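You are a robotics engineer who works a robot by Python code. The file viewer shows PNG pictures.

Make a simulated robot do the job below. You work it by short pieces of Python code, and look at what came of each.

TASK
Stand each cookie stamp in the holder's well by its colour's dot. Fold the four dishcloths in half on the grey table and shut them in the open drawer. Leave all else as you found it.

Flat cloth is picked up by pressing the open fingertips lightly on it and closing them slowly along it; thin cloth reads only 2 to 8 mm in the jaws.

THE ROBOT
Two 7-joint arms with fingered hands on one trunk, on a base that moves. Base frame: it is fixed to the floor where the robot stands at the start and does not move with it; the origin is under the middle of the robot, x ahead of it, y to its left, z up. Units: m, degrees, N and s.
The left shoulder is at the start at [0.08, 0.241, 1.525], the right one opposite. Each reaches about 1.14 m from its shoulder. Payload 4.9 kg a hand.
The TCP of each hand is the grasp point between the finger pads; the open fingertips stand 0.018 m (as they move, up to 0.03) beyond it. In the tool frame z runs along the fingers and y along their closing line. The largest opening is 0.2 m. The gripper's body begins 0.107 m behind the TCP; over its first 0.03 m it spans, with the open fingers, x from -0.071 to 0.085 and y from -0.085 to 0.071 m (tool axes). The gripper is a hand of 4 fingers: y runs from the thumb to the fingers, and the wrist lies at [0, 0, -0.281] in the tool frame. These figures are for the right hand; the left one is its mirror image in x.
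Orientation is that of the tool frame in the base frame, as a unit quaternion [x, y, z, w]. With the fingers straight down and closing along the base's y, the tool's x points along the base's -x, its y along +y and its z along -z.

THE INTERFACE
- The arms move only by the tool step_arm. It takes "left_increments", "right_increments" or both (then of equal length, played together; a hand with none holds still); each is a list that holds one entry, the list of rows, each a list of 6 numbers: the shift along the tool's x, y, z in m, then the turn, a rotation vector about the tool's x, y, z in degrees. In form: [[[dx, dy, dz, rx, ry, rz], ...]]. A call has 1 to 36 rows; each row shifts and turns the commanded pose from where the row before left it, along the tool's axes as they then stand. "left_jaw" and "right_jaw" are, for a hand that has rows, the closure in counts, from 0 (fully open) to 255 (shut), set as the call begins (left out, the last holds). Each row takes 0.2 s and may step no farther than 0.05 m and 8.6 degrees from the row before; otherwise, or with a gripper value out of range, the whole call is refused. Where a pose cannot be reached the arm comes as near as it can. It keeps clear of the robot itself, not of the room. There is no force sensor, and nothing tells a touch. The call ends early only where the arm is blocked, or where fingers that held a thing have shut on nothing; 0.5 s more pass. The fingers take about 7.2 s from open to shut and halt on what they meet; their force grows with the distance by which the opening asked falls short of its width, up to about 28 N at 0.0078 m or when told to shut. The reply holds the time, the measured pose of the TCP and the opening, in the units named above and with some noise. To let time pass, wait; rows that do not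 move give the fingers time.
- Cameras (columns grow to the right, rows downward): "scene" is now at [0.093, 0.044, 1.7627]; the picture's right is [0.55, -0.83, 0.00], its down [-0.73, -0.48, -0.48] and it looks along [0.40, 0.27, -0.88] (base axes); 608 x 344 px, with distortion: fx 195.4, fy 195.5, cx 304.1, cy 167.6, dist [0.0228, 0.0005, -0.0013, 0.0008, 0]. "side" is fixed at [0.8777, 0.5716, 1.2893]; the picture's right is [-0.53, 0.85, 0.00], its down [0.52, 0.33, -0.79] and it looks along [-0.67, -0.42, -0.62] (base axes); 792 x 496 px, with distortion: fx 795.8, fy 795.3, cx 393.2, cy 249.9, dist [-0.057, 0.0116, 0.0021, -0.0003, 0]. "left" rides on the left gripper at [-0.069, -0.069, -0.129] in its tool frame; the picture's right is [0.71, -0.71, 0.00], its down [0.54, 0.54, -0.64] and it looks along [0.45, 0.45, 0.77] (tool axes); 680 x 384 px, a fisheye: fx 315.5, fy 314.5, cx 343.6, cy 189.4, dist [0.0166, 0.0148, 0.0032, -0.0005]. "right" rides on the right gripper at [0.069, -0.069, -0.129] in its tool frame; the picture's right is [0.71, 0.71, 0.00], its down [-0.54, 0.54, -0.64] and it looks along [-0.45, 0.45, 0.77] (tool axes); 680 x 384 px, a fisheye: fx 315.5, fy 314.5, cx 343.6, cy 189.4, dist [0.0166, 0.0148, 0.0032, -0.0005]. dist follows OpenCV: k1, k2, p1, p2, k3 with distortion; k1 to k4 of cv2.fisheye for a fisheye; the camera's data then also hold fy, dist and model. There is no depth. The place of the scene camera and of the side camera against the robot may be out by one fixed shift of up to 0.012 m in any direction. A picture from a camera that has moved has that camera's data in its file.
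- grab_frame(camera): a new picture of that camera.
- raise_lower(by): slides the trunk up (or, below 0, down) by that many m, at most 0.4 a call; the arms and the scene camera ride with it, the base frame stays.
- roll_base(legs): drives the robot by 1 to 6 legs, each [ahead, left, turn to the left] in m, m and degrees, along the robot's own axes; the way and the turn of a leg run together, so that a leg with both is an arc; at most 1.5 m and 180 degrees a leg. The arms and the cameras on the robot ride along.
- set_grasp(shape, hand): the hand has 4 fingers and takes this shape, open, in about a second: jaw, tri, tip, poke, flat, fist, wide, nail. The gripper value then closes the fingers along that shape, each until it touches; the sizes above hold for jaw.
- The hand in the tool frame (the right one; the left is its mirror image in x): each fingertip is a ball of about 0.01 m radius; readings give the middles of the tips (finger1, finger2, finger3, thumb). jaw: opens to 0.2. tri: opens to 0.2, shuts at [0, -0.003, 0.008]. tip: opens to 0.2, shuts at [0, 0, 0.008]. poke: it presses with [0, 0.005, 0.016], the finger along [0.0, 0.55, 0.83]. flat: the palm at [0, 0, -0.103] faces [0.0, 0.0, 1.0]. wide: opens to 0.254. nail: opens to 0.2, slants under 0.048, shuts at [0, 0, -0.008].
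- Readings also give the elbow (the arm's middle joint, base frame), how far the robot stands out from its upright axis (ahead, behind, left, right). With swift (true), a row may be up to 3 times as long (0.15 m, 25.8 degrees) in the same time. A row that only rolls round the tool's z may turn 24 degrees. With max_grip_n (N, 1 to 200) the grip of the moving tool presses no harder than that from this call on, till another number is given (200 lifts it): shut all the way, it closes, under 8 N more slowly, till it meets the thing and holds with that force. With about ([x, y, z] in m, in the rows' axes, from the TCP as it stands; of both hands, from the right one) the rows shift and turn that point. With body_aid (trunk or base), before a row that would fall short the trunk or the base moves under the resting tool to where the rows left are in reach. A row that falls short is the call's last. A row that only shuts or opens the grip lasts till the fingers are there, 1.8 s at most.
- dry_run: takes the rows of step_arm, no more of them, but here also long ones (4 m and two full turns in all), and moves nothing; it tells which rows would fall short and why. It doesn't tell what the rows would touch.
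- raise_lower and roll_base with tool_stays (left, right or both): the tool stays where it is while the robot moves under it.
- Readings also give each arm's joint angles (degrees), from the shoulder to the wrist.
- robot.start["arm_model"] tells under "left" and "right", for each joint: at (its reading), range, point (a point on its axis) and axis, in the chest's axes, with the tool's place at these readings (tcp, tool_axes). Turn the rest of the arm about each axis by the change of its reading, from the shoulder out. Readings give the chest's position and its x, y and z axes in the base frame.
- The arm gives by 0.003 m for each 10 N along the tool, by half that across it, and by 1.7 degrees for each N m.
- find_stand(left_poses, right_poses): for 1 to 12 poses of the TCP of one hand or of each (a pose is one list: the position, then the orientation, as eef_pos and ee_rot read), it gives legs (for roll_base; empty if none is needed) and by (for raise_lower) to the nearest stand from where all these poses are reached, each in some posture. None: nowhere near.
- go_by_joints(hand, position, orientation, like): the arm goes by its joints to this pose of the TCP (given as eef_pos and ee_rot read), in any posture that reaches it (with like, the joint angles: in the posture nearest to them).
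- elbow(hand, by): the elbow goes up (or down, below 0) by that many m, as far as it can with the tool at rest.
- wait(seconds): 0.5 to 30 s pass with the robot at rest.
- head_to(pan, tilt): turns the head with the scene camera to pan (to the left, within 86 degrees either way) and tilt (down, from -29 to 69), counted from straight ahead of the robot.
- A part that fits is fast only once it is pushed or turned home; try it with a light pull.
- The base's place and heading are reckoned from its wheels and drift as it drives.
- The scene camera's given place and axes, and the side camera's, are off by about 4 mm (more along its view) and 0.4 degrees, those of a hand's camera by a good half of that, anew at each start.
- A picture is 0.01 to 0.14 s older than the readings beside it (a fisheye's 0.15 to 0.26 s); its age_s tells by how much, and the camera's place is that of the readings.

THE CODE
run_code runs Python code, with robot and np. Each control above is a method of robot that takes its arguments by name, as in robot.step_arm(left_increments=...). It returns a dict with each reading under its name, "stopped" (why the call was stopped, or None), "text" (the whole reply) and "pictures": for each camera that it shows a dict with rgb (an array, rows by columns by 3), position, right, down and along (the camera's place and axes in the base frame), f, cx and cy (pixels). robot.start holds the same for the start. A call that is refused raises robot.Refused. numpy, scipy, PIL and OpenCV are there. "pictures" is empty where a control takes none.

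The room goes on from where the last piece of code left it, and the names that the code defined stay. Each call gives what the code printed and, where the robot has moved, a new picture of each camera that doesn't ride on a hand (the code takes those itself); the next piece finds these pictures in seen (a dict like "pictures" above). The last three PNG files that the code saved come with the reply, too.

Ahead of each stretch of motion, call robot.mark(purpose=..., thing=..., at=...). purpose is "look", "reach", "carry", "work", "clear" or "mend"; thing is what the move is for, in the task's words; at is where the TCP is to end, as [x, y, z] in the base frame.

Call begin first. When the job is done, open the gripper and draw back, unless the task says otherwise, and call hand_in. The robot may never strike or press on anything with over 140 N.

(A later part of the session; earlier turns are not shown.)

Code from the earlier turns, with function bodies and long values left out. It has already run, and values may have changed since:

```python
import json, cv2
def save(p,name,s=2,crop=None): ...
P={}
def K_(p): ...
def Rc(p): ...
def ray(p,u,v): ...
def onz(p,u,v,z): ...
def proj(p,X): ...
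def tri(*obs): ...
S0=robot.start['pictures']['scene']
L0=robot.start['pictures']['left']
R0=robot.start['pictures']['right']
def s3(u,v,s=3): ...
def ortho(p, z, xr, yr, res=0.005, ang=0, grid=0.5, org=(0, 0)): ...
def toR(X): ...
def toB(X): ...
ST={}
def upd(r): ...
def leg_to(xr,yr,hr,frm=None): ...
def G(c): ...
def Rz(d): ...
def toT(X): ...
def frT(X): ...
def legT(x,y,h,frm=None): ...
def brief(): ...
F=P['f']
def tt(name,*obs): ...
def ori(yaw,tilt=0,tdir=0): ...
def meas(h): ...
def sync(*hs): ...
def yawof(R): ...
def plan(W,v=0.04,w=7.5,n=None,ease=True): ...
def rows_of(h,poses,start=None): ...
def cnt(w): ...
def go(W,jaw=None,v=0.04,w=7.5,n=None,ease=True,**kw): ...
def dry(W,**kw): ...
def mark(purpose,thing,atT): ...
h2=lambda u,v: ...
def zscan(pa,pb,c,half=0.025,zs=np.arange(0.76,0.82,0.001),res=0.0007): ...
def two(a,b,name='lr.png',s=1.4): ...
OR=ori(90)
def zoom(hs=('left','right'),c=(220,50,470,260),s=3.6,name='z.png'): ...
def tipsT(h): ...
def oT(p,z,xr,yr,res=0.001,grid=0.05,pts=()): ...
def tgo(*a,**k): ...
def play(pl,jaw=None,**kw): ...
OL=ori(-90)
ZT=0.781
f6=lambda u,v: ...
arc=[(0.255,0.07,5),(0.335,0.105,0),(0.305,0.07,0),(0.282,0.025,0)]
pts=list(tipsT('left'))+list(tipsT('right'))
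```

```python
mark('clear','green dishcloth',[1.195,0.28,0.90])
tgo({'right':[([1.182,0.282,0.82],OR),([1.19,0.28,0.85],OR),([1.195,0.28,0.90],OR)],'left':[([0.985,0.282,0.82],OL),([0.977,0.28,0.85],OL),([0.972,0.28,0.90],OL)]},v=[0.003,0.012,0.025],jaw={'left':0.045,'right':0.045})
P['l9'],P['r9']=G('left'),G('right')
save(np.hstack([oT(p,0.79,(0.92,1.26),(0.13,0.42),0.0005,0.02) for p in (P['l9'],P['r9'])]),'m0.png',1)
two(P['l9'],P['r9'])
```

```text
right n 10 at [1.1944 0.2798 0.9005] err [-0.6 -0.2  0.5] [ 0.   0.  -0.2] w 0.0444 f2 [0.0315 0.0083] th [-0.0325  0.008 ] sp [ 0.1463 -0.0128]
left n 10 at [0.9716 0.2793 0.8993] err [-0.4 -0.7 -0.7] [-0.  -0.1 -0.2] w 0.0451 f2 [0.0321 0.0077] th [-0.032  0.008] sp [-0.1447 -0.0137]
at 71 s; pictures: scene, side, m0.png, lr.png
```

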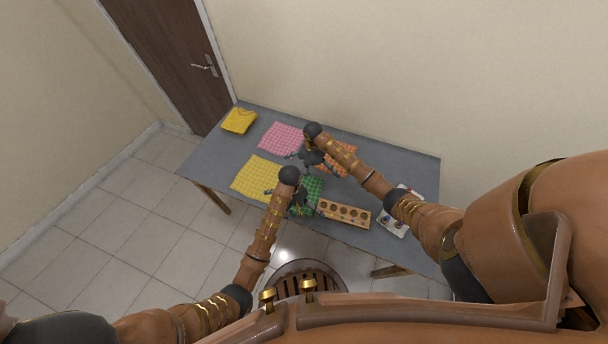

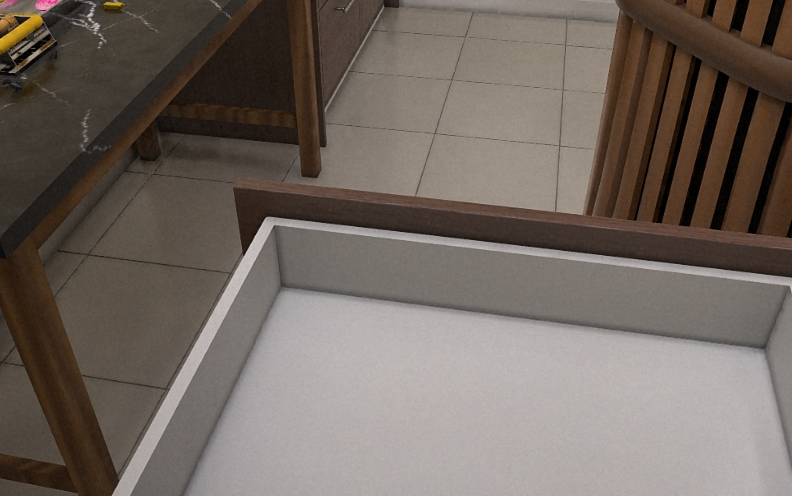

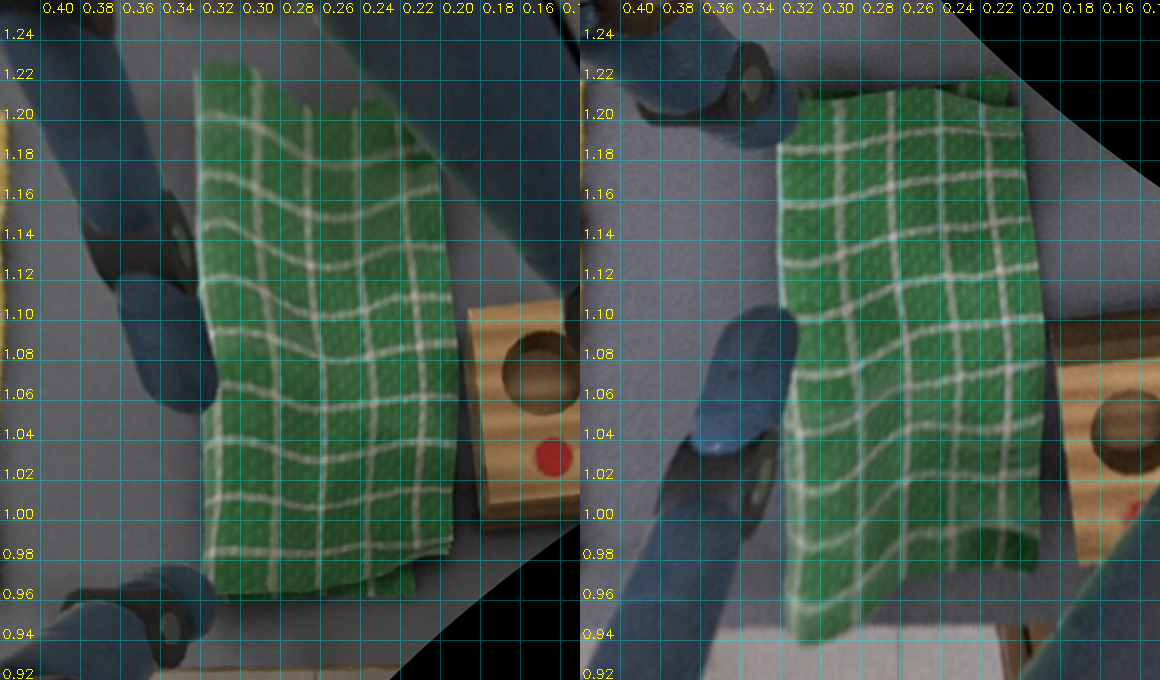

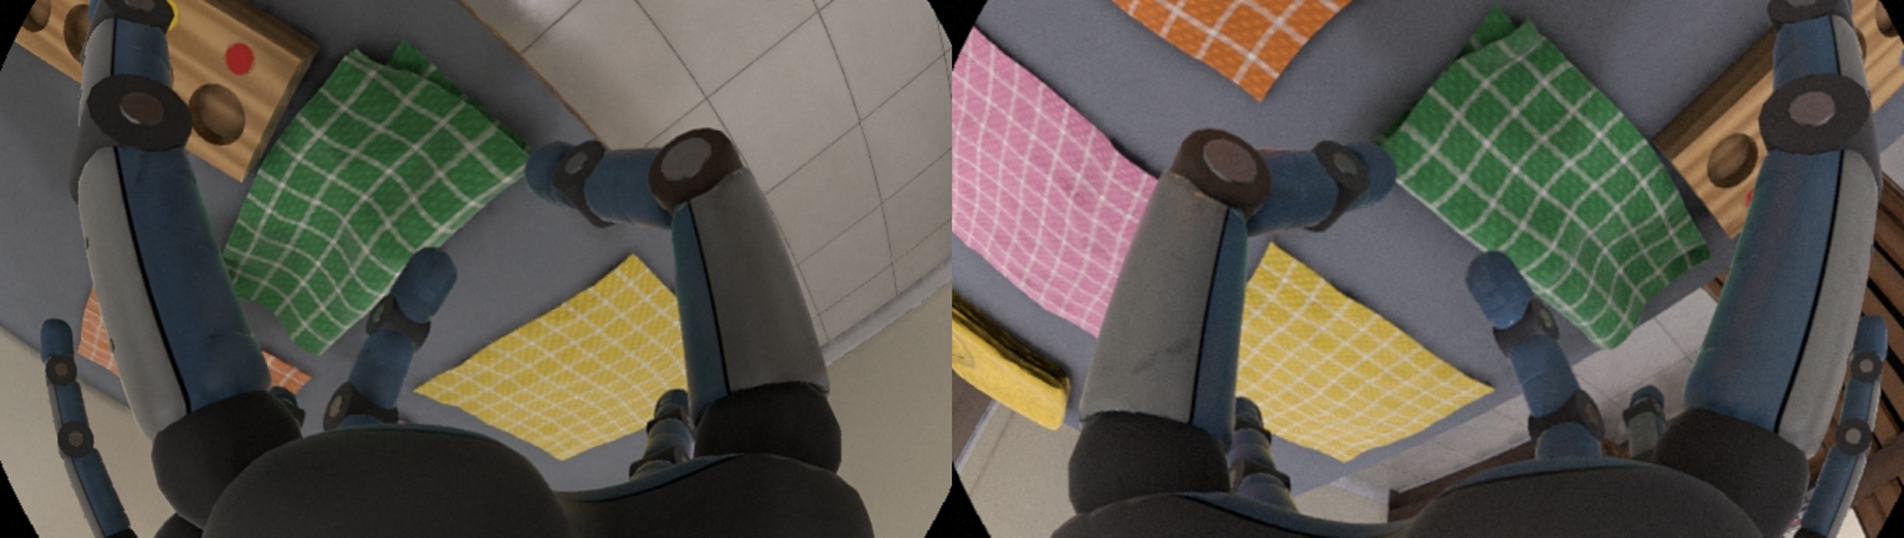

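```python
C=P['c']; SD2=G('side')
def trR(name,*obs):
    X,e=tri(*obs); print(name,toR(X).round(3),[float(x) for x in e])
trR('rim front right',(SD2,270,222),(S0,*s3(968,598)))
trR('floor front right',(SD2,283,288),(S0,*s3(962,596)))
trR('rim front left',(SD2,789,283),(L0,*h2(790,556)))
trR('floor front left',(SD2,766,347),(L0,*h2(776,450)))
trR('panel left',(S0,*s3(680,545)),(L0,*h2(772,635)),(R0,*h2(1322,570)))
for z in (0.85,): print('rim',[toR(onz(SD2,*q,z)).round(3) for q in [(272,224),(789,285),(130,495)]])
for z in (0.77,0.78): print('floor',[toR(onz(SD2,*q,z)).round(3) for q in [(283,288),(766,347),(184,495)]], toR(onz(L0,*h2(776,450),z)).round(3),toR(onz(L0,*h2(100,225),z)).round(3))
trR('counter front right',(S0,*s3(1037,392)),(P['a'],*s3(0,1032)))
for z in (0.92,0.95,0.97): print('counter',z,toR(onz(S0,*s3(1037,392),z)).round(3),toR(onz(L0,*h2(30,200),z)).round(3),toR(onz(L0,*h2(200,650),z)).round(3))
save(S0,'s.png',8,(215,105,365,225))
g_=P['g']
save(np.hstack([oT(p,0.79,(1.0,1.42),(-0.34,0.2),0.0008,0.05) for p in (F,g_)]),'m0.png',1)
```

```text
rim front right [ 0.445 -0.014  0.845] [1.5, 0.3]
floor front right [ 0.468 -0.002  0.784] [1.1, 0.2]
rim front left [0.43  0.465 0.835] [4.7, 3.3]
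floor front left [0.427 0.468 0.746] [0.4, 0.2]
panel left [0.421 0.483 0.877] [2.7, 11.4, 7.8]
rim [array([ 0.454, -0.01 ,  0.85 ]), array([0.459, 0.453, 0.85 ]), array([ 0.757, -0.012,  0.85 ])]
floor [array([ 0.453, -0.007,  0.77 ]), array([0.453, 0.457, 0.77 ]), array([ 0.7  , -0.012,  0.77 ])] [0.442 0.446 0.77 ] [0.919 0.444 0.77 ]
floor [array([ 0.464, -0.003,  0.78 ]), array([0.464, 0.452, 0.78 ]), array([ 0.707, -0.008,  0.78 ])] [0.448 0.437 0.78 ] [0.908 0.435 0.78 ]
counter front right [ 0.432 -0.065  1.41 ] [19.2, 50.5]
counter 0.92 [ 0.833 -0.069  0.92 ] [0.792 0.312 0.92 ] [0.787 0.666 0.92 ]
counter 0.95 [ 0.807 -0.066  0.95 ] [0.753 0.286 0.95 ] [0.749 0.561 0.95 ]
counter 0.97 [ 0.79  -0.064  0.97 ] [0.727 0.269 0.97 ] [0.724 0.491 0.97 ]
at 71 s; pictures: s.png, m0.png
```

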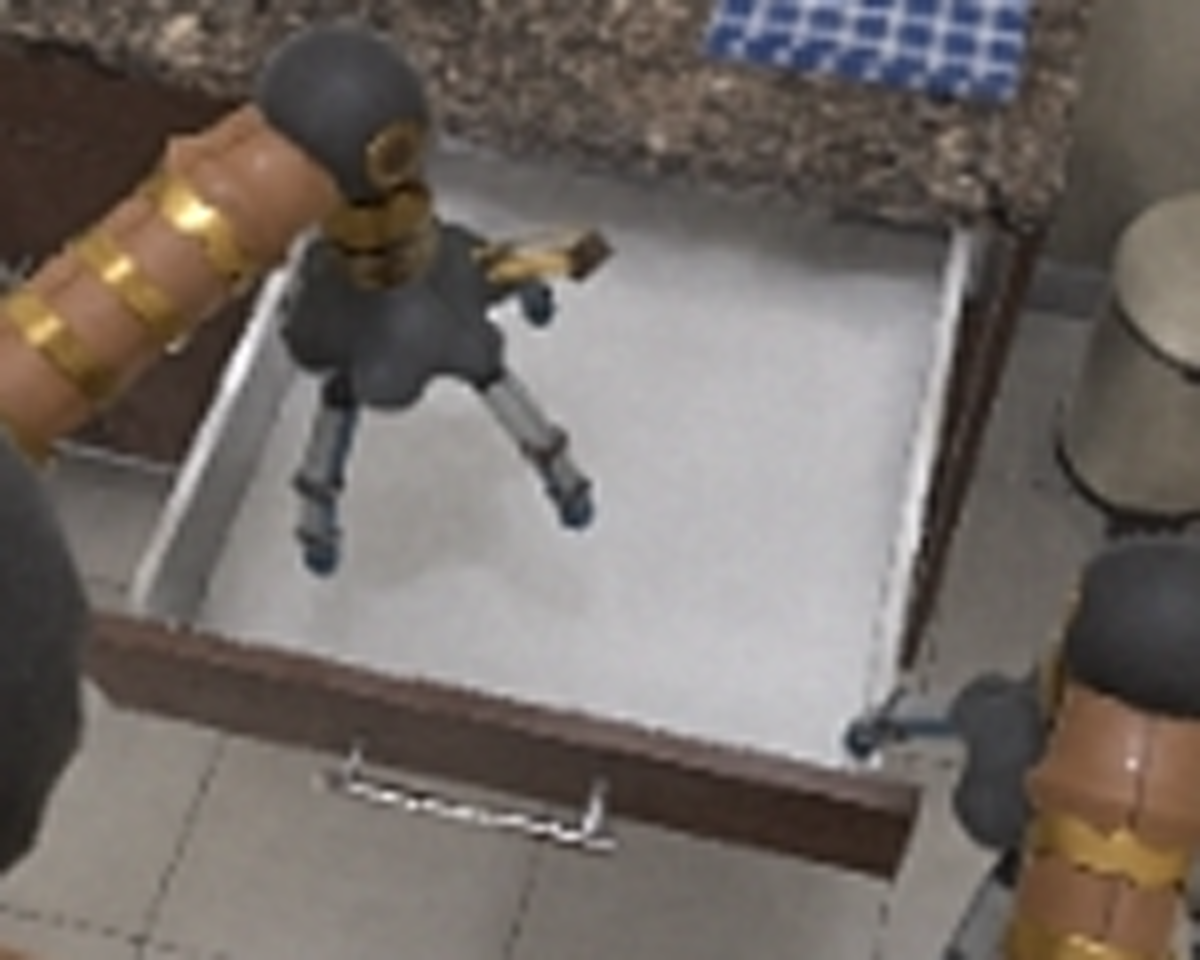

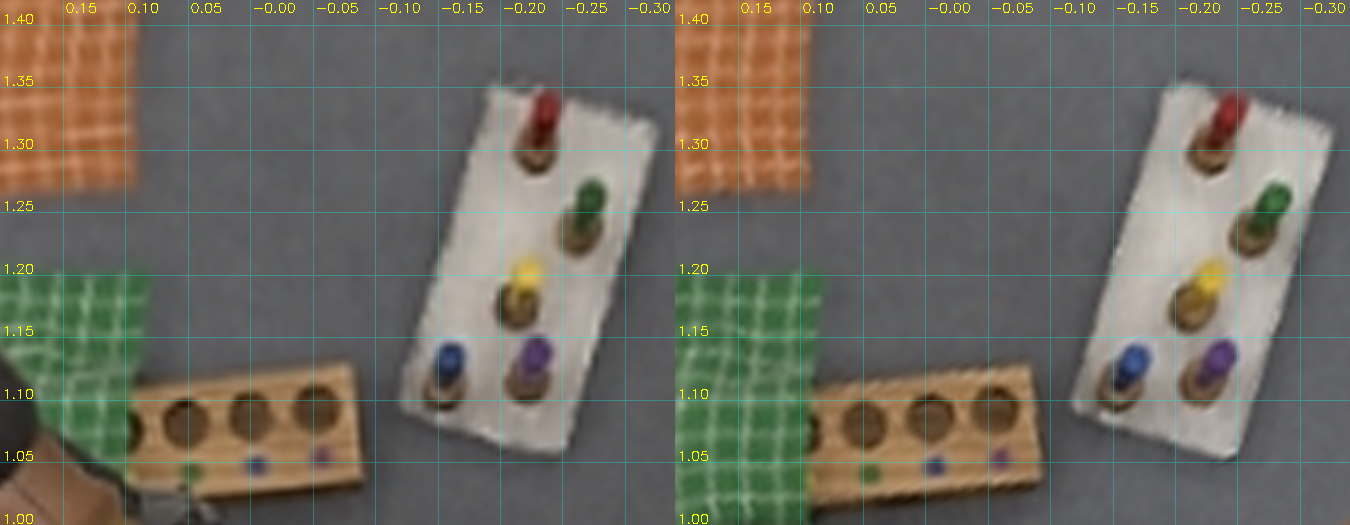

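```python
mark('reach','red cookie stamp',[1.12,0.0,0.94])
W={'right':[([1.12,0.0,0.94],ori(-38))],'left':[([0.93,0.62,0.92],ori(-170))]}
dry(W)
go(W)
upd(robot.set_grasp(shape='jaw',hand='right'))
brief()
P['r10']=G('right'); save(P['r10'],'r.png',2)
```

```text
19 every row is in reach
left fingertips at the last pose, as now bent (base frame): [[-0.841, 0.514, 0.932], [-0.89, 0.655, 0.911], [-0.993, 0.762, 0.933], [-0.944, 0.621, 0.911]]
right fingertips at the last pose, as now bent (base frame): [[-0.453, 0.9, 0.953], [-0.441, 1.049, 0.933], [-0.368, 1.18, 0.954], [-0.38, 1.031, 0.932]]
right n 19 at [1.1179 0.0014 0.9408] err [-2.1  1.4  0.8] [-0.1  0.1 -0.3] w 0.0442 f2 [0.0315 0.0083] th [-0.0325  0.008 ] sp [ 0.1463 -0.0128]
left n 19 at [0.9293 0.6196 0.9193] err [-0.7 -0.4 -0.7] [-0.3 -0.1  0.2] w 0.0451 f2 [0.0321 0.0077] th [-0.032  0.008] sp [-0.1447 -0.0137]
left T [0.9292 0.6197 0.9193] w 0.0451 tip q [-41.4, 17.1, 54.4, 99.6, -14.5, -109.1, -131.2] elbT [0.67 0.31 1.1 ]
right T [1.1179 0.0014 0.9408] w 0.1884 jaw q [89.5, -24.0, -55.9, 127.0, -21.2, -111.6, -61.0] elbT [0.72 0.05 1.11]
base T [0.58  0.054] 34.9 chest z 1.5248 t 76.6
at 77 s; pictures: scene, side, r.png
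```

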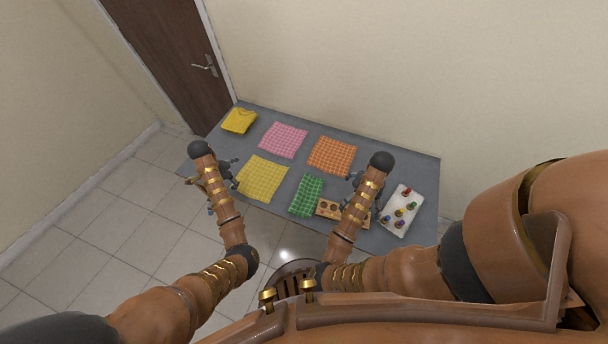

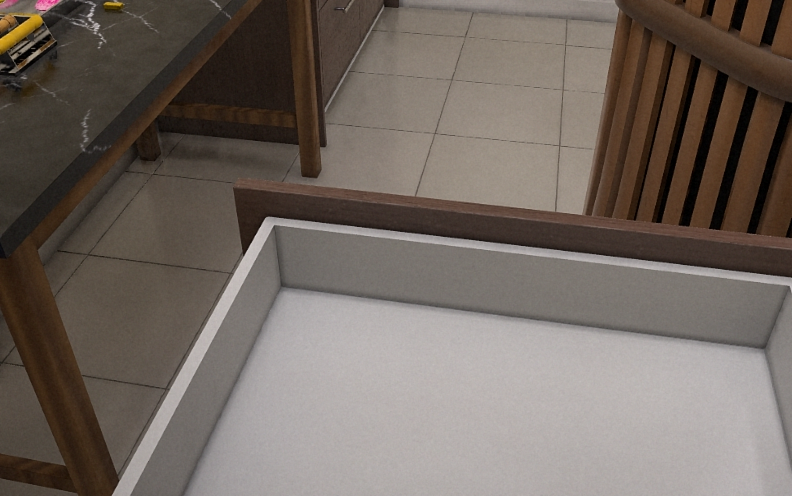

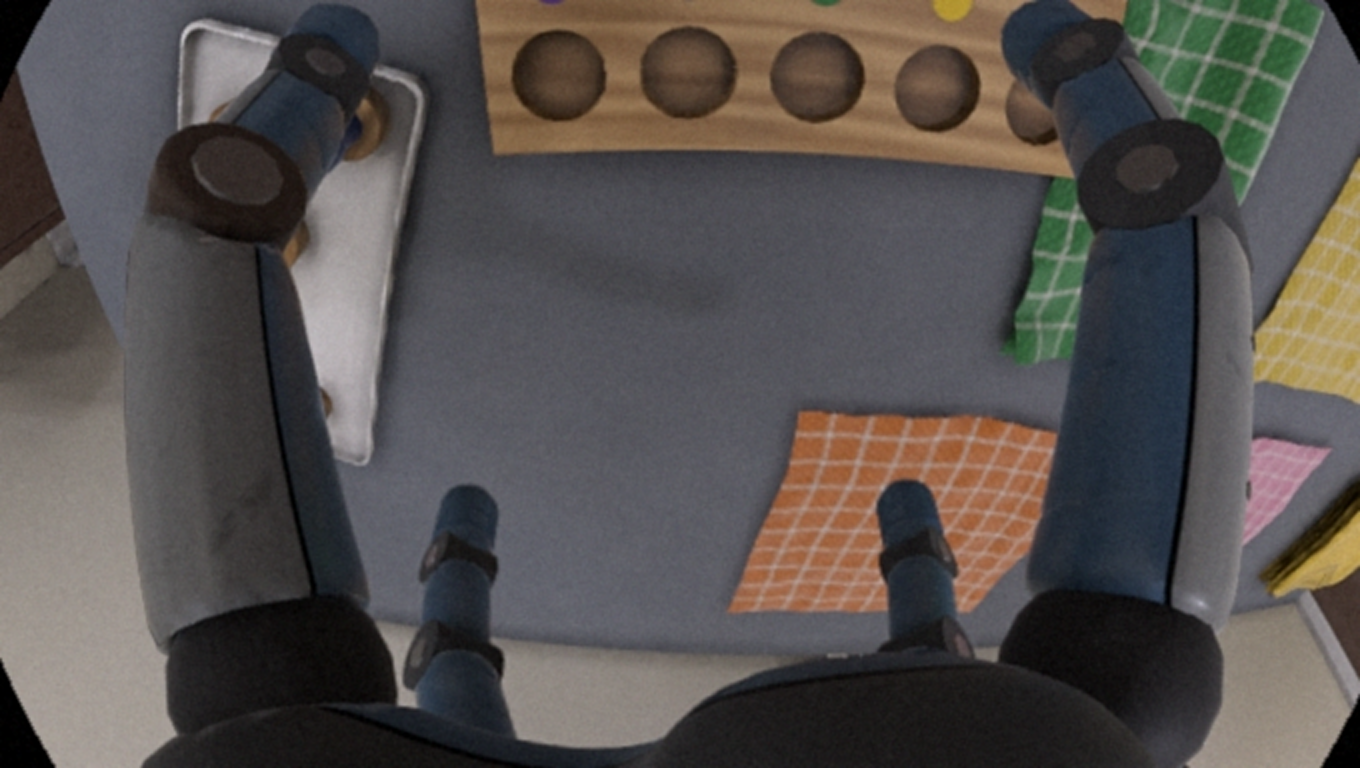

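```python
sync()
YS=-38; OS=ori(YS)
mark('reach','red cookie stamp',[1.19,-0.205,0.935])
W={'right':[([1.19,-0.205,0.935],OS)]}
dry(W,n=18)
go(W,n=18,jaw={'right':0.075})
brief(); print(ST['right_fingertips'])
P['r11']=G('right'); save(P['r11'],'r.png',2)
```

```text
18 every row is in reach
right fingertips at the last pose, as now bent (base frame): [[-0.276, 1.077, 0.926], [-0.349, 1.214, 0.926], [-0.214, 1.288, 0.926], [-0.138, 1.151, 0.926]]
right n 18 at [ 1.19   -0.2058  0.9337] err [-0.  -0.8 -1.3] [ 0.3 -0.2  0.2] w 0.0749 f2 [0.0475 0.008 ] th [-0.0464  0.008 ] sp [0.0471 0.0083]
left T [0.9301 0.6186 0.9197] w 0.0451 tip q [-41.4, 17.2, 54.3, 99.6, -14.5, -109.2, -131.2] elbT [0.67 0.31 1.1 ]
right T [ 1.19   -0.2058  0.9337] w 0.0749 jaw q [97.4, -3.2, -46.0, 117.7, -2.1, -115.2, -69.7] elbT [ 0.81 -0.09  1.08]
base T [0.58  0.054] 34.9 chest z 1.5243 t 80.8
[[0.0471, 0.0, 0.0083], [-0.0003, 0.0475, 0.008], [-0.0469, -0.0003, 0.0079], [0.0006, -0.0464, 0.008]]
at 81 s; pictures: scene, side, r.png
```

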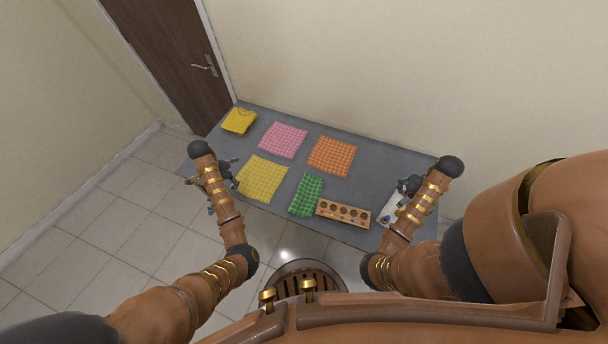

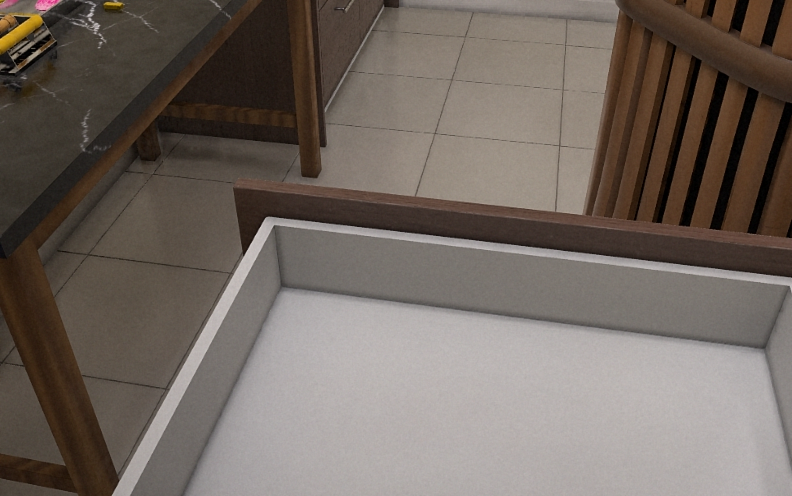

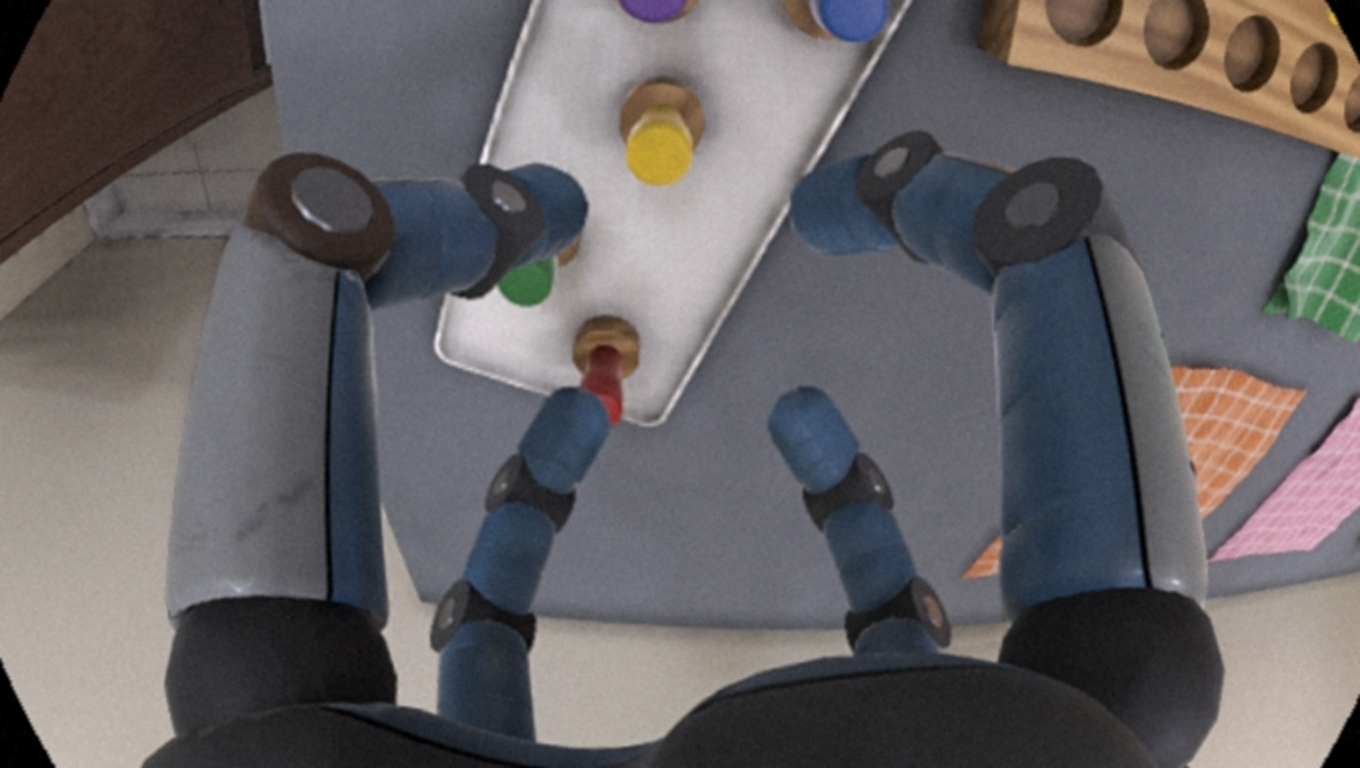

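```python
R10,R11=P['r10'],P['r11']
save(R10,'r.png',5,(230,0,570,100)); save(R11,'r2.png',4,(220,0,680,230))
tt('hFR',(R10,*h2(494,155)),(R11,*h2(1008,65)))
for a_,b_ in [((559,75),(1084,8)),((688,72),(1176,32)),((817,77),(1251,53)),((937,88),(1314,78))]: tt('well',(R10,*h2(*a_)),(R11,*h2(*b_)))
tt('oNR',(R10,*h2(799,411)),(R11,*h2(1100,365)))
tt('oFR',(R10,*h2(728,612)),(R11,*h2(963,577)))
tt('trayFL',(R10,*h2(368,462)),(R11,*h2(658,424)))
```

```text
hFR [ 1.1183 -0.082   0.8148] [0.2, 0.3]
well [ 1.0832 -0.0544  0.813 ] [1.3, 1.3]
well [ 1.0771 -0.003   0.8132] [0.9, 0.8]
well [1.0705 0.0484 0.8128] [0.5, 0.5]
well [1.0649 0.0998 0.8137] [0.2, 0.2]
oNR [1.2916 0.0958 0.7683] [0.6, 0.6]
oFR [1.5264 0.0864 0.7858] [0.1, 0.1]
trayFL [ 1.3582 -0.2014  0.7901] [0.1, 0.1]
at 81 s; pictures: r.png, r2.png
```

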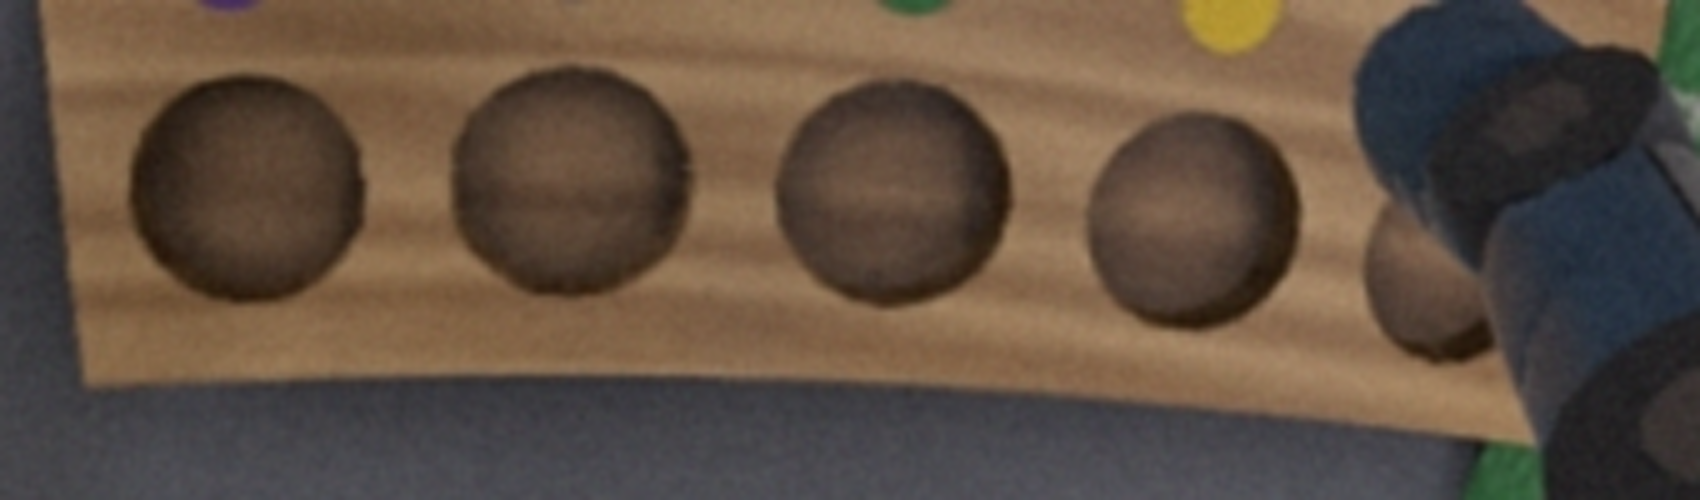

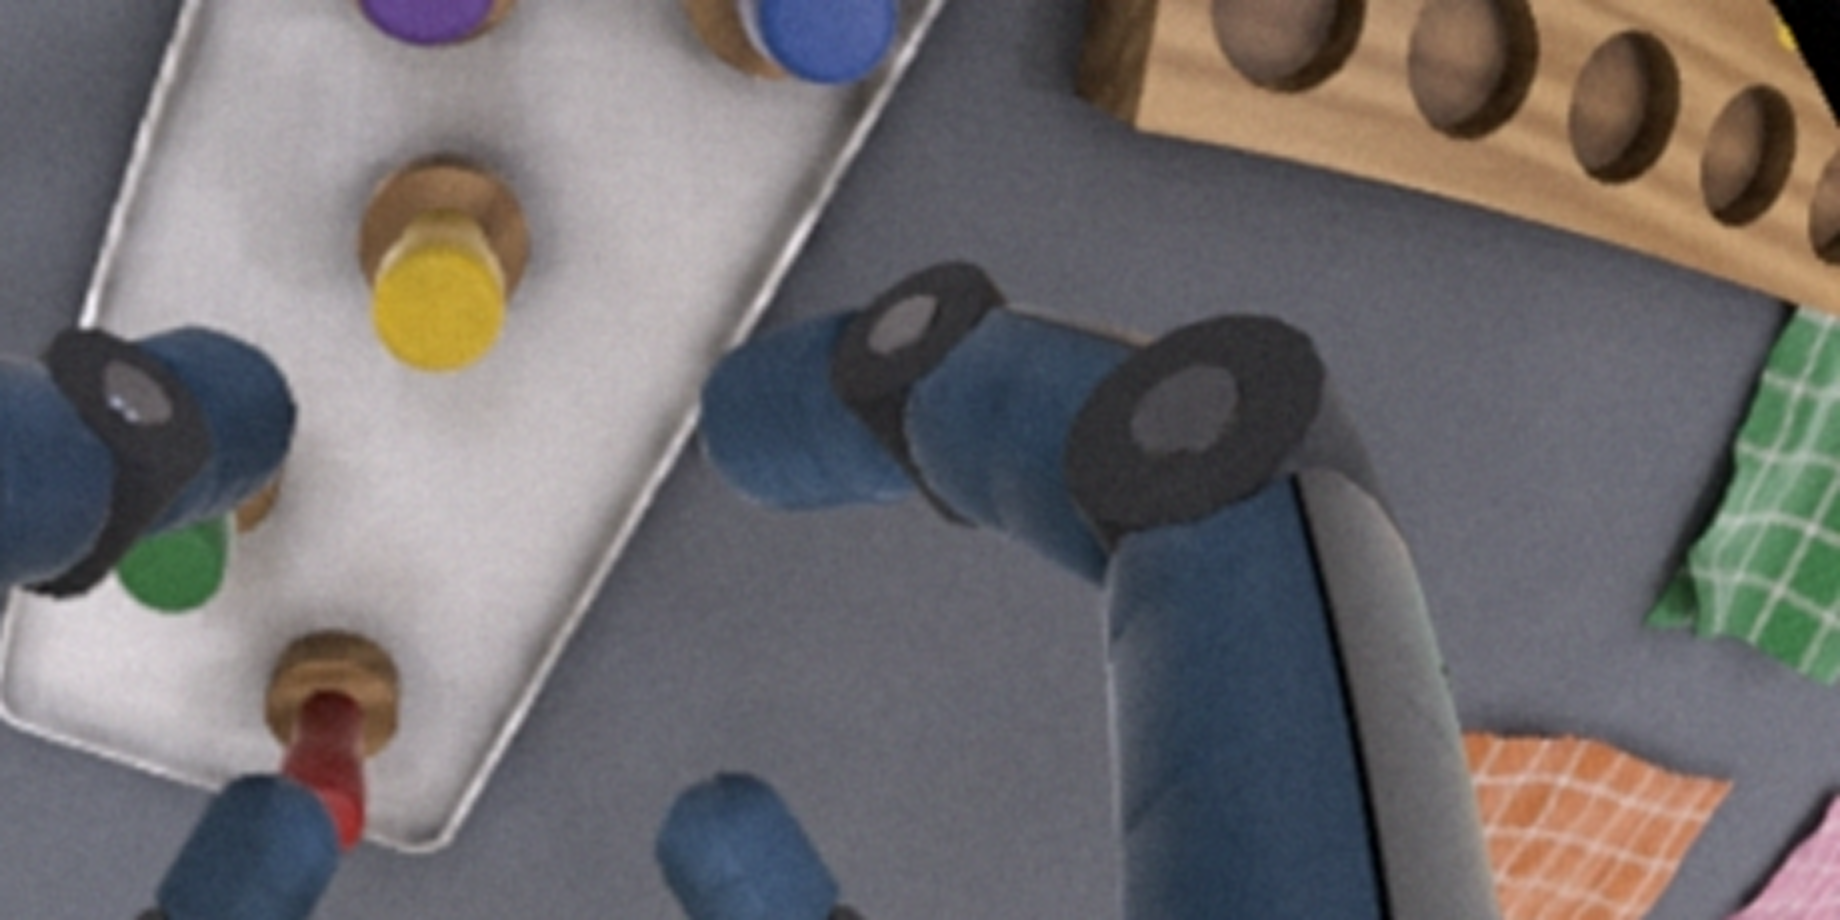

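```python
def fitc(pts):
    pts=np.array(pts)[:,:2]; A_=np.c_[2*pts,np.ones(len(pts))]; b_=(pts**2).sum(1); s=np.linalg.lstsq(A_,b_,rcond=None)[0]
    r=np.sqrt(s[2]+s[0]**2+s[1]**2); return s[:2],r,np.linalg.norm(pts-s[:2],axis=1)-r
def edge_circle(p,c,r,z,sign=1,span=0.004,angs=None,chan=None):
    """refine a circle lying at height z by the radial gradient (sign +1: brighter outside)"""
    img=(p['rgb'].astype(np.float32)@np.array(chan if chan is not None else [1/3,1/3,1/3],np.float32))
    angs=np.radians(np.arange(0,360,6) if angs is None else np.array(angs)); c=np.array(c[:2],float)
    for it in range(3):
        rs=np.linspace(r-span,r+span,41)
        X=np.stack([c[0]+np.outer(np.cos(angs),rs),c[1]+np.outer(np.sin(angs),rs),np.full((len(angs),41),z)],-1)
        uv=proj(p,frT(X.reshape(-1,3))).reshape(len(angs),41,2).astype(np.float32)
        v=cv2.remap(img,uv[...,0],uv[...,1],cv2.INTER_CUBIC); v=cv2.GaussianBlur(v,(7,1),1.5)
        g=sign*np.gradient(v,axis=1); i=g.argmax(1); ok=(g.max(1)>0.3*np.median(g.max(1)))&(uv[:,20,1]>2)&(i>0)&(i<40)
        pts=X[np.arange(len(angs)),i][ok]
        for k in range(3):
            c,r,e=fitc(pts); pts=pts[np.abs(e)<max(2*e.std(),2e-4)]
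        span=max(span*0.7,0.002)
    return c.round(4),round(float(r),4),len(pts),round(float(e.std()*1000),2)
ZH=0.8133
WL={}
for n_,c in [('purple',(1.0832,-0.0544)),('blue',(1.0771,-0.003)),('green',(1.0705,0.0484)),('yellow',(1.0649,0.0998))]:
    a_=edge_circle(R10,c,0.019,ZH); b_=edge_circle(R11,c,0.019,ZH); print(n_,a_,b_); WL[n_]=a_[0]
print('red',edge_circle(P['l9'],(1.06,0.151),0.019,ZH),edge_circle(P['r9'],(1.06,0.151),0.019,ZH))
f4=lambda u,v:(s3(u,v,4)[0]+220,s3(u,v,4)[1])
for z in (0.783,0.79,0.795,0.80): print(z,'y base',[toT(onz(R11,*f4(*q),z)).round(4) for q in [(443,157),(360,243),(529,243)]],'red',[toT(onz(R11,*f4(*q),z)).round(4) for q in [(335,631),(267,700),(399,700)]])
for z in (0.84,0.845,0.85,0.855,0.86): print(z,'y top',edge_circle(R11,toT(onz(R11,*f4(438,307),z)),0.011,z,sign=-1,chan=[.5,.5,-1]))
```

```text
purple (array([ 1.0826, -0.0551]), 0.0194, 56, 0.22) (array([ 1.0814, -0.0548]), 0.0196, 24, 0.13)
blue (array([ 1.0768, -0.0031]), 0.0194, 54, 0.19) (array([ 1.0759, -0.0029]), 0.0194, 42, 0.26)
green (array([1.0711, 0.0487]), 0.0194, 58, 0.22) (array([1.0701, 0.0487]), 0.0193, 54, 0.25)
yellow (array([1.0654, 0.1006]), 0.0195, 52, 0.14) (array([1.0645, 0.1006]), 0.0193, 50, 0.24)
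red (array([1.0567, 0.1542]), 0.0191, 48, 0.17) (array([1.0654, 0.15  ]), 0.0193, 54, 0.22)
0.783 y base [array([ 1.1581, -0.2201,  0.783 ]), array([ 1.1801, -0.2365,  0.783 ]), array([ 1.1759, -0.1988,  0.783 ])] red [array([ 1.2876, -0.2357,  0.783 ]), array([ 1.3133, -0.2538,  0.783 ]), array([ 1.309 , -0.2168,  0.783 ])]
0.79 y base [array([ 1.1565, -0.22  ,  0.79  ]), array([ 1.178, -0.236,  0.79 ]), array([ 1.1738, -0.1993,  0.79  ])] red [array([ 1.2827, -0.2353,  0.79  ]), array([ 1.3078, -0.2529,  0.79  ]), array([ 1.3036, -0.2168,  0.79  ])]
0.795 y base [array([ 1.1554, -0.22  ,  0.795 ]), array([ 1.1764, -0.2357,  0.795 ]), array([ 1.1723, -0.1996,  0.795 ])] red [array([ 1.2793, -0.235 ,  0.795 ]), array([ 1.3038, -0.2523,  0.795 ]), array([ 1.2997, -0.2169,  0.795 ])]
0.8 y base [array([ 1.1542, -0.22  ,  0.8   ]), array([ 1.1749, -0.2354,  0.8   ]), array([ 1.1709, -0.2   ,  0.8   ])] red [array([ 1.2758, -0.2347,  0.8   ]), array([ 1.2999, -0.2517,  0.8   ]), array([ 1.2959, -0.2169,  0.8   ])]
0.84 y top (array([ 1.1742, -0.2176]), 0.0119, 51, 0.19)
0.845 y top (array([ 1.1724, -0.2176]), 0.0117, 50, 0.2)
0.85 y top (array([ 1.1705, -0.2177]), 0.0114, 53, 0.18)
0.855 y top (array([ 1.1687, -0.2177]), 0.0111, 51, 0.17)
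0.86 y top (array([ 1.1669, -0.2177]), 0.0109, 54, 0.16)
at 81 s; pictures: none, as the robot has not moved
```

```python
u=(WL['yellow']-WL['purple'])/3; WL['red']=WL['yellow']+u; print(WL)
sync('right')
mark('reach','red cookie stamp',[1.304,-0.235,0.84])
go({'right':[([1.29,-0.232,0.905],OS),([1.304,-0.235,0.88],OS)]},jaw={'right':0.044},v=0.03)
P['r12']=G('right'); save(P['r12'],'r.png',4,(200,0,500,260))
```

```text
{'purple': array([ 1.0826, -0.0551]), 'blue': array([ 1.0768, -0.0031]), 'green': array([1.0711, 0.0487]), 'yellow': array([1.0654, 0.1006]), 'red': array([1.0597, 0.1525])}
right n 7 at [ 1.3043 -0.235   0.8802] err [0.3 0.  0.2] [-0.1 -0.  -0.3] w 0.0425 f2 [0.0312 0.0077] th [-0.0316  0.0085] sp [0.0316 0.0084]
at 83 s; pictures: scene, side, r.png
```

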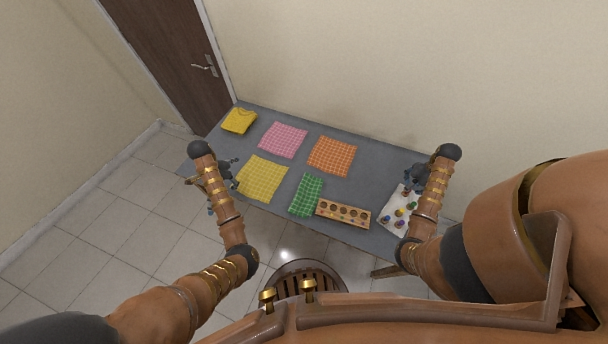

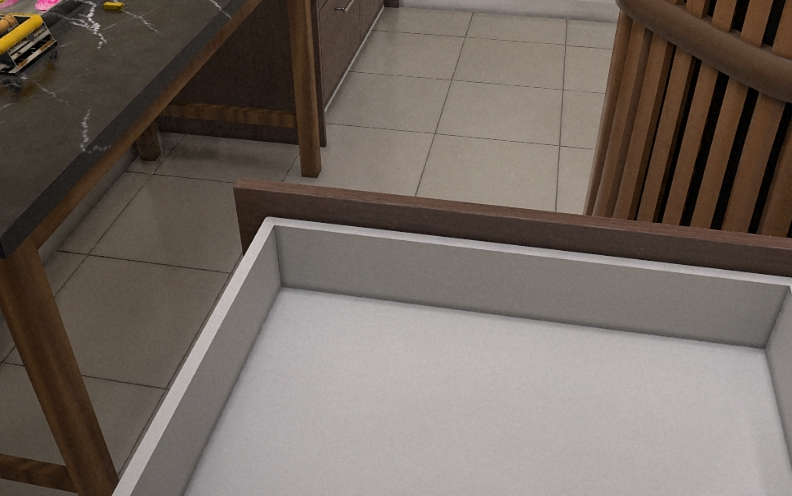

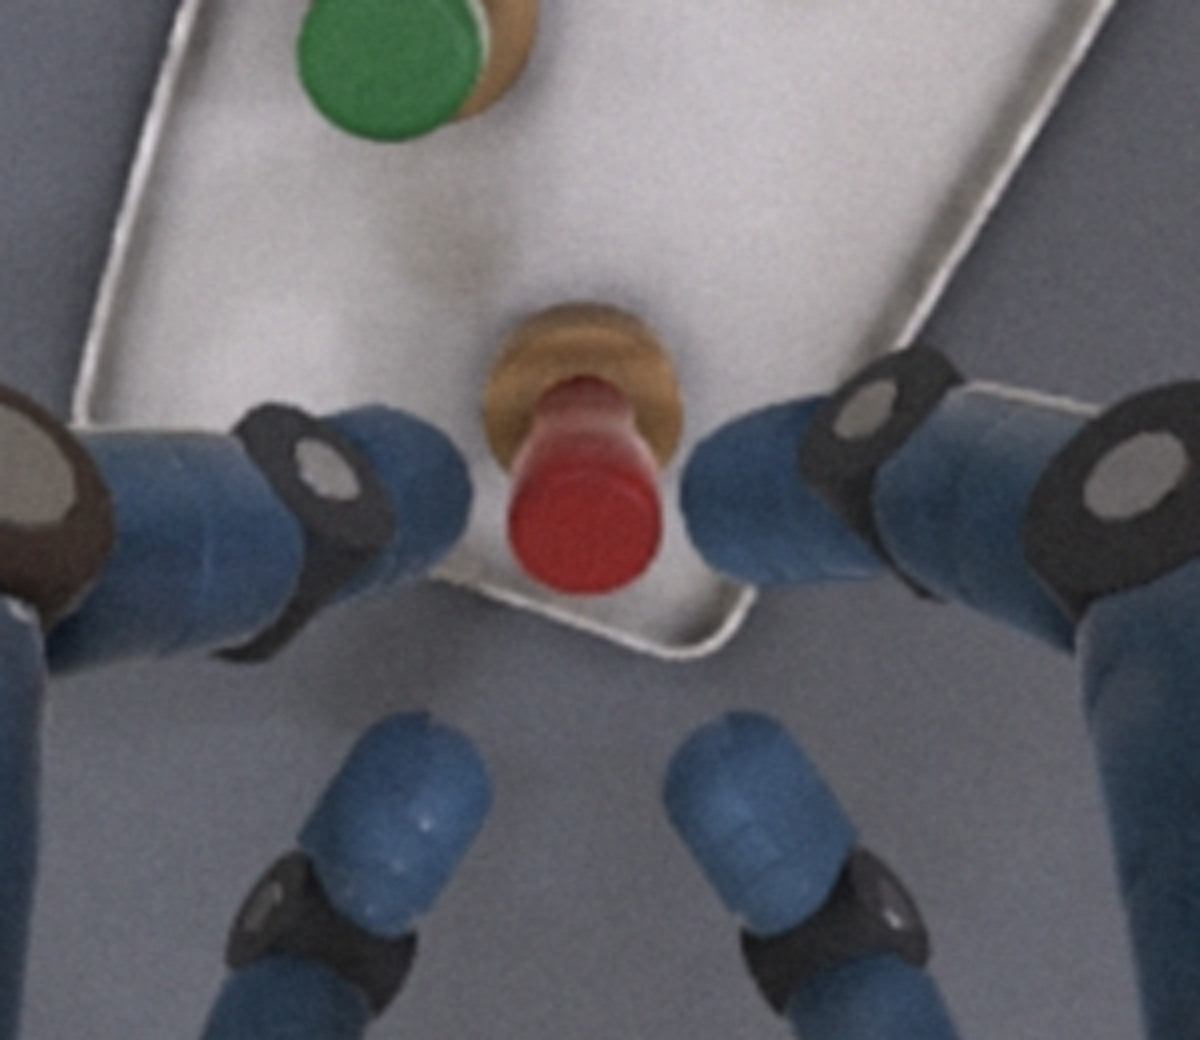

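```python
R12=P['r12']; g4=lambda u,v:(s3(u,v,4)[0]+200,s3(u,v,4)[1])
tt('green top',(R12,*g4(390,48)),(R11,*f4(173,562)))
tt('red foot near',(R12,*g4(584,302)),(R11,*f4(335,631)))
tt('red neck near',(R12,*g4(584,377)),(R11,*f4(331,692)))
tt('red foot top near',(R12,*g4(584,331)),(R11,*f4(333,655)))
for z in (0.783,0.795): print(z,[toT(onz(R12,*g4(*q),z)).round(4) for q in [(584,302),(486,400),(683,402)]])
for z in (0.838,0.842,0.846): print(z,'top',edge_circle(R12,toT(onz(R12,*g4(586,527),z)),0.012,z,sign=-1,chan=[1,-.5,-.5],angs=np.arange(-100,101,5)),'green',edge_circle(R12,toT(onz(R12,*g4(390,48),z)),0.012,z,sign=-1,chan=[-.5,1,-.5]))
im=cv2.resize(R12['rgb'][0:260,200:500],None,fx=4,fy=4,interpolation=cv2.INTER_CUBIC)
for t_ in tipsT('right'):
    uv=proj(R12,frT(t_))[0]; d=np.linalg.norm(frT(t_)-R12['position']); cv2.circle(im,(int((uv[0]-200+.5)*4),int((uv[1]+.5)*4)),int(0.01/d*315*4),(255,255,0),1)
save(im,'r.png',1)
```

```text
green top [ 1.2332 -0.2666  0.8415] [0.3, 0.2]
red foot near [ 1.2848 -0.2354  0.787 ] [0.1, 0.1]
red neck near [ 1.2933 -0.2345  0.8026] [0.2, 0.1]
red foot top near [ 1.2882 -0.2351  0.7934] [0.2, 0.2]
0.783 [array([ 1.2863, -0.2351,  0.783 ]), array([ 1.3084, -0.2515,  0.783 ]), array([ 1.3043, -0.2137,  0.783 ])]
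0.795 [array([ 1.2821, -0.2357,  0.795 ]), array([ 1.3031, -0.2512,  0.795 ]), array([ 1.2992, -0.2154,  0.795 ])]
0.838 top (array([ 1.3045, -0.2331]), 0.0118, 39, 0.17) green (array([ 1.2345, -0.2671]), 0.0121, 37, 0.19)
0.842 top (array([ 1.3022, -0.2333]), 0.0116, 37, 0.16) green (array([ 1.2338, -0.2666]), 0.0118, 39, 0.22)
0.846 top (array([ 1.2999, -0.2336]), 0.0113, 39, 0.16) green (array([ 1.2332, -0.266 ]), 0.0116, 40, 0.23)
at 83 s; pictures: r.png
```

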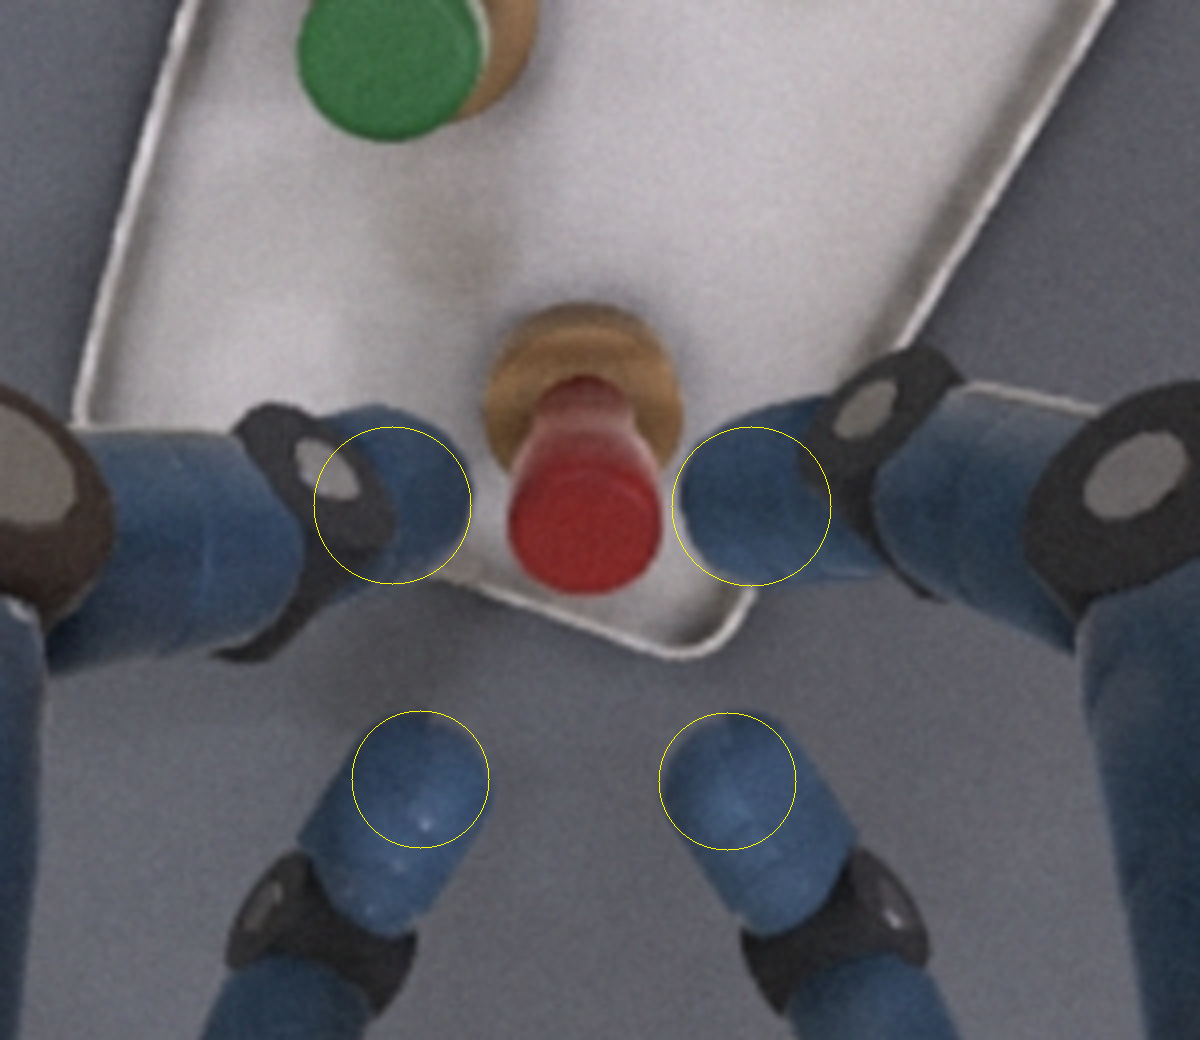

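```python
ZG=0.841
go({'right':[([1.3028,-0.2337,ZG],OS)]},jaw={'right':0.034},v=0.015)
go({'right':[([1.3028,-0.2337,ZG],OS)]},n=4,jaw={'right':0},max_grip_n=8)
print(ST['right_fingertips'])
P['r13']=G('right'); save(P['r13'],'r.png',4,(200,0,500,260))
```

```text
right n 5 at [ 1.3031 -0.2341  0.8413] err [ 0.3 -0.4  0.3] [-0.1 -0.  -0.4] w 0.0343 f2 [0.0271 0.0076] th [-0.0271  0.0084] sp [0.0266 0.0078]
right n 4 at [ 1.3033 -0.234   0.8412] err [ 0.5 -0.3  0.2] [-0.1 -0.  -0.4] w 0.0194 f2 [0.0192 0.008 ] th [-0.0182  0.008 ] sp [0.0195 0.0084]
[[0.0195, 0.0001, 0.0084], [-0.001, 0.0192, 0.008], [-0.0182, 0.0005, 0.0076], [0.0006, -0.0182, 0.008]]
at 86 s; pictures: scene, side, r.png
```

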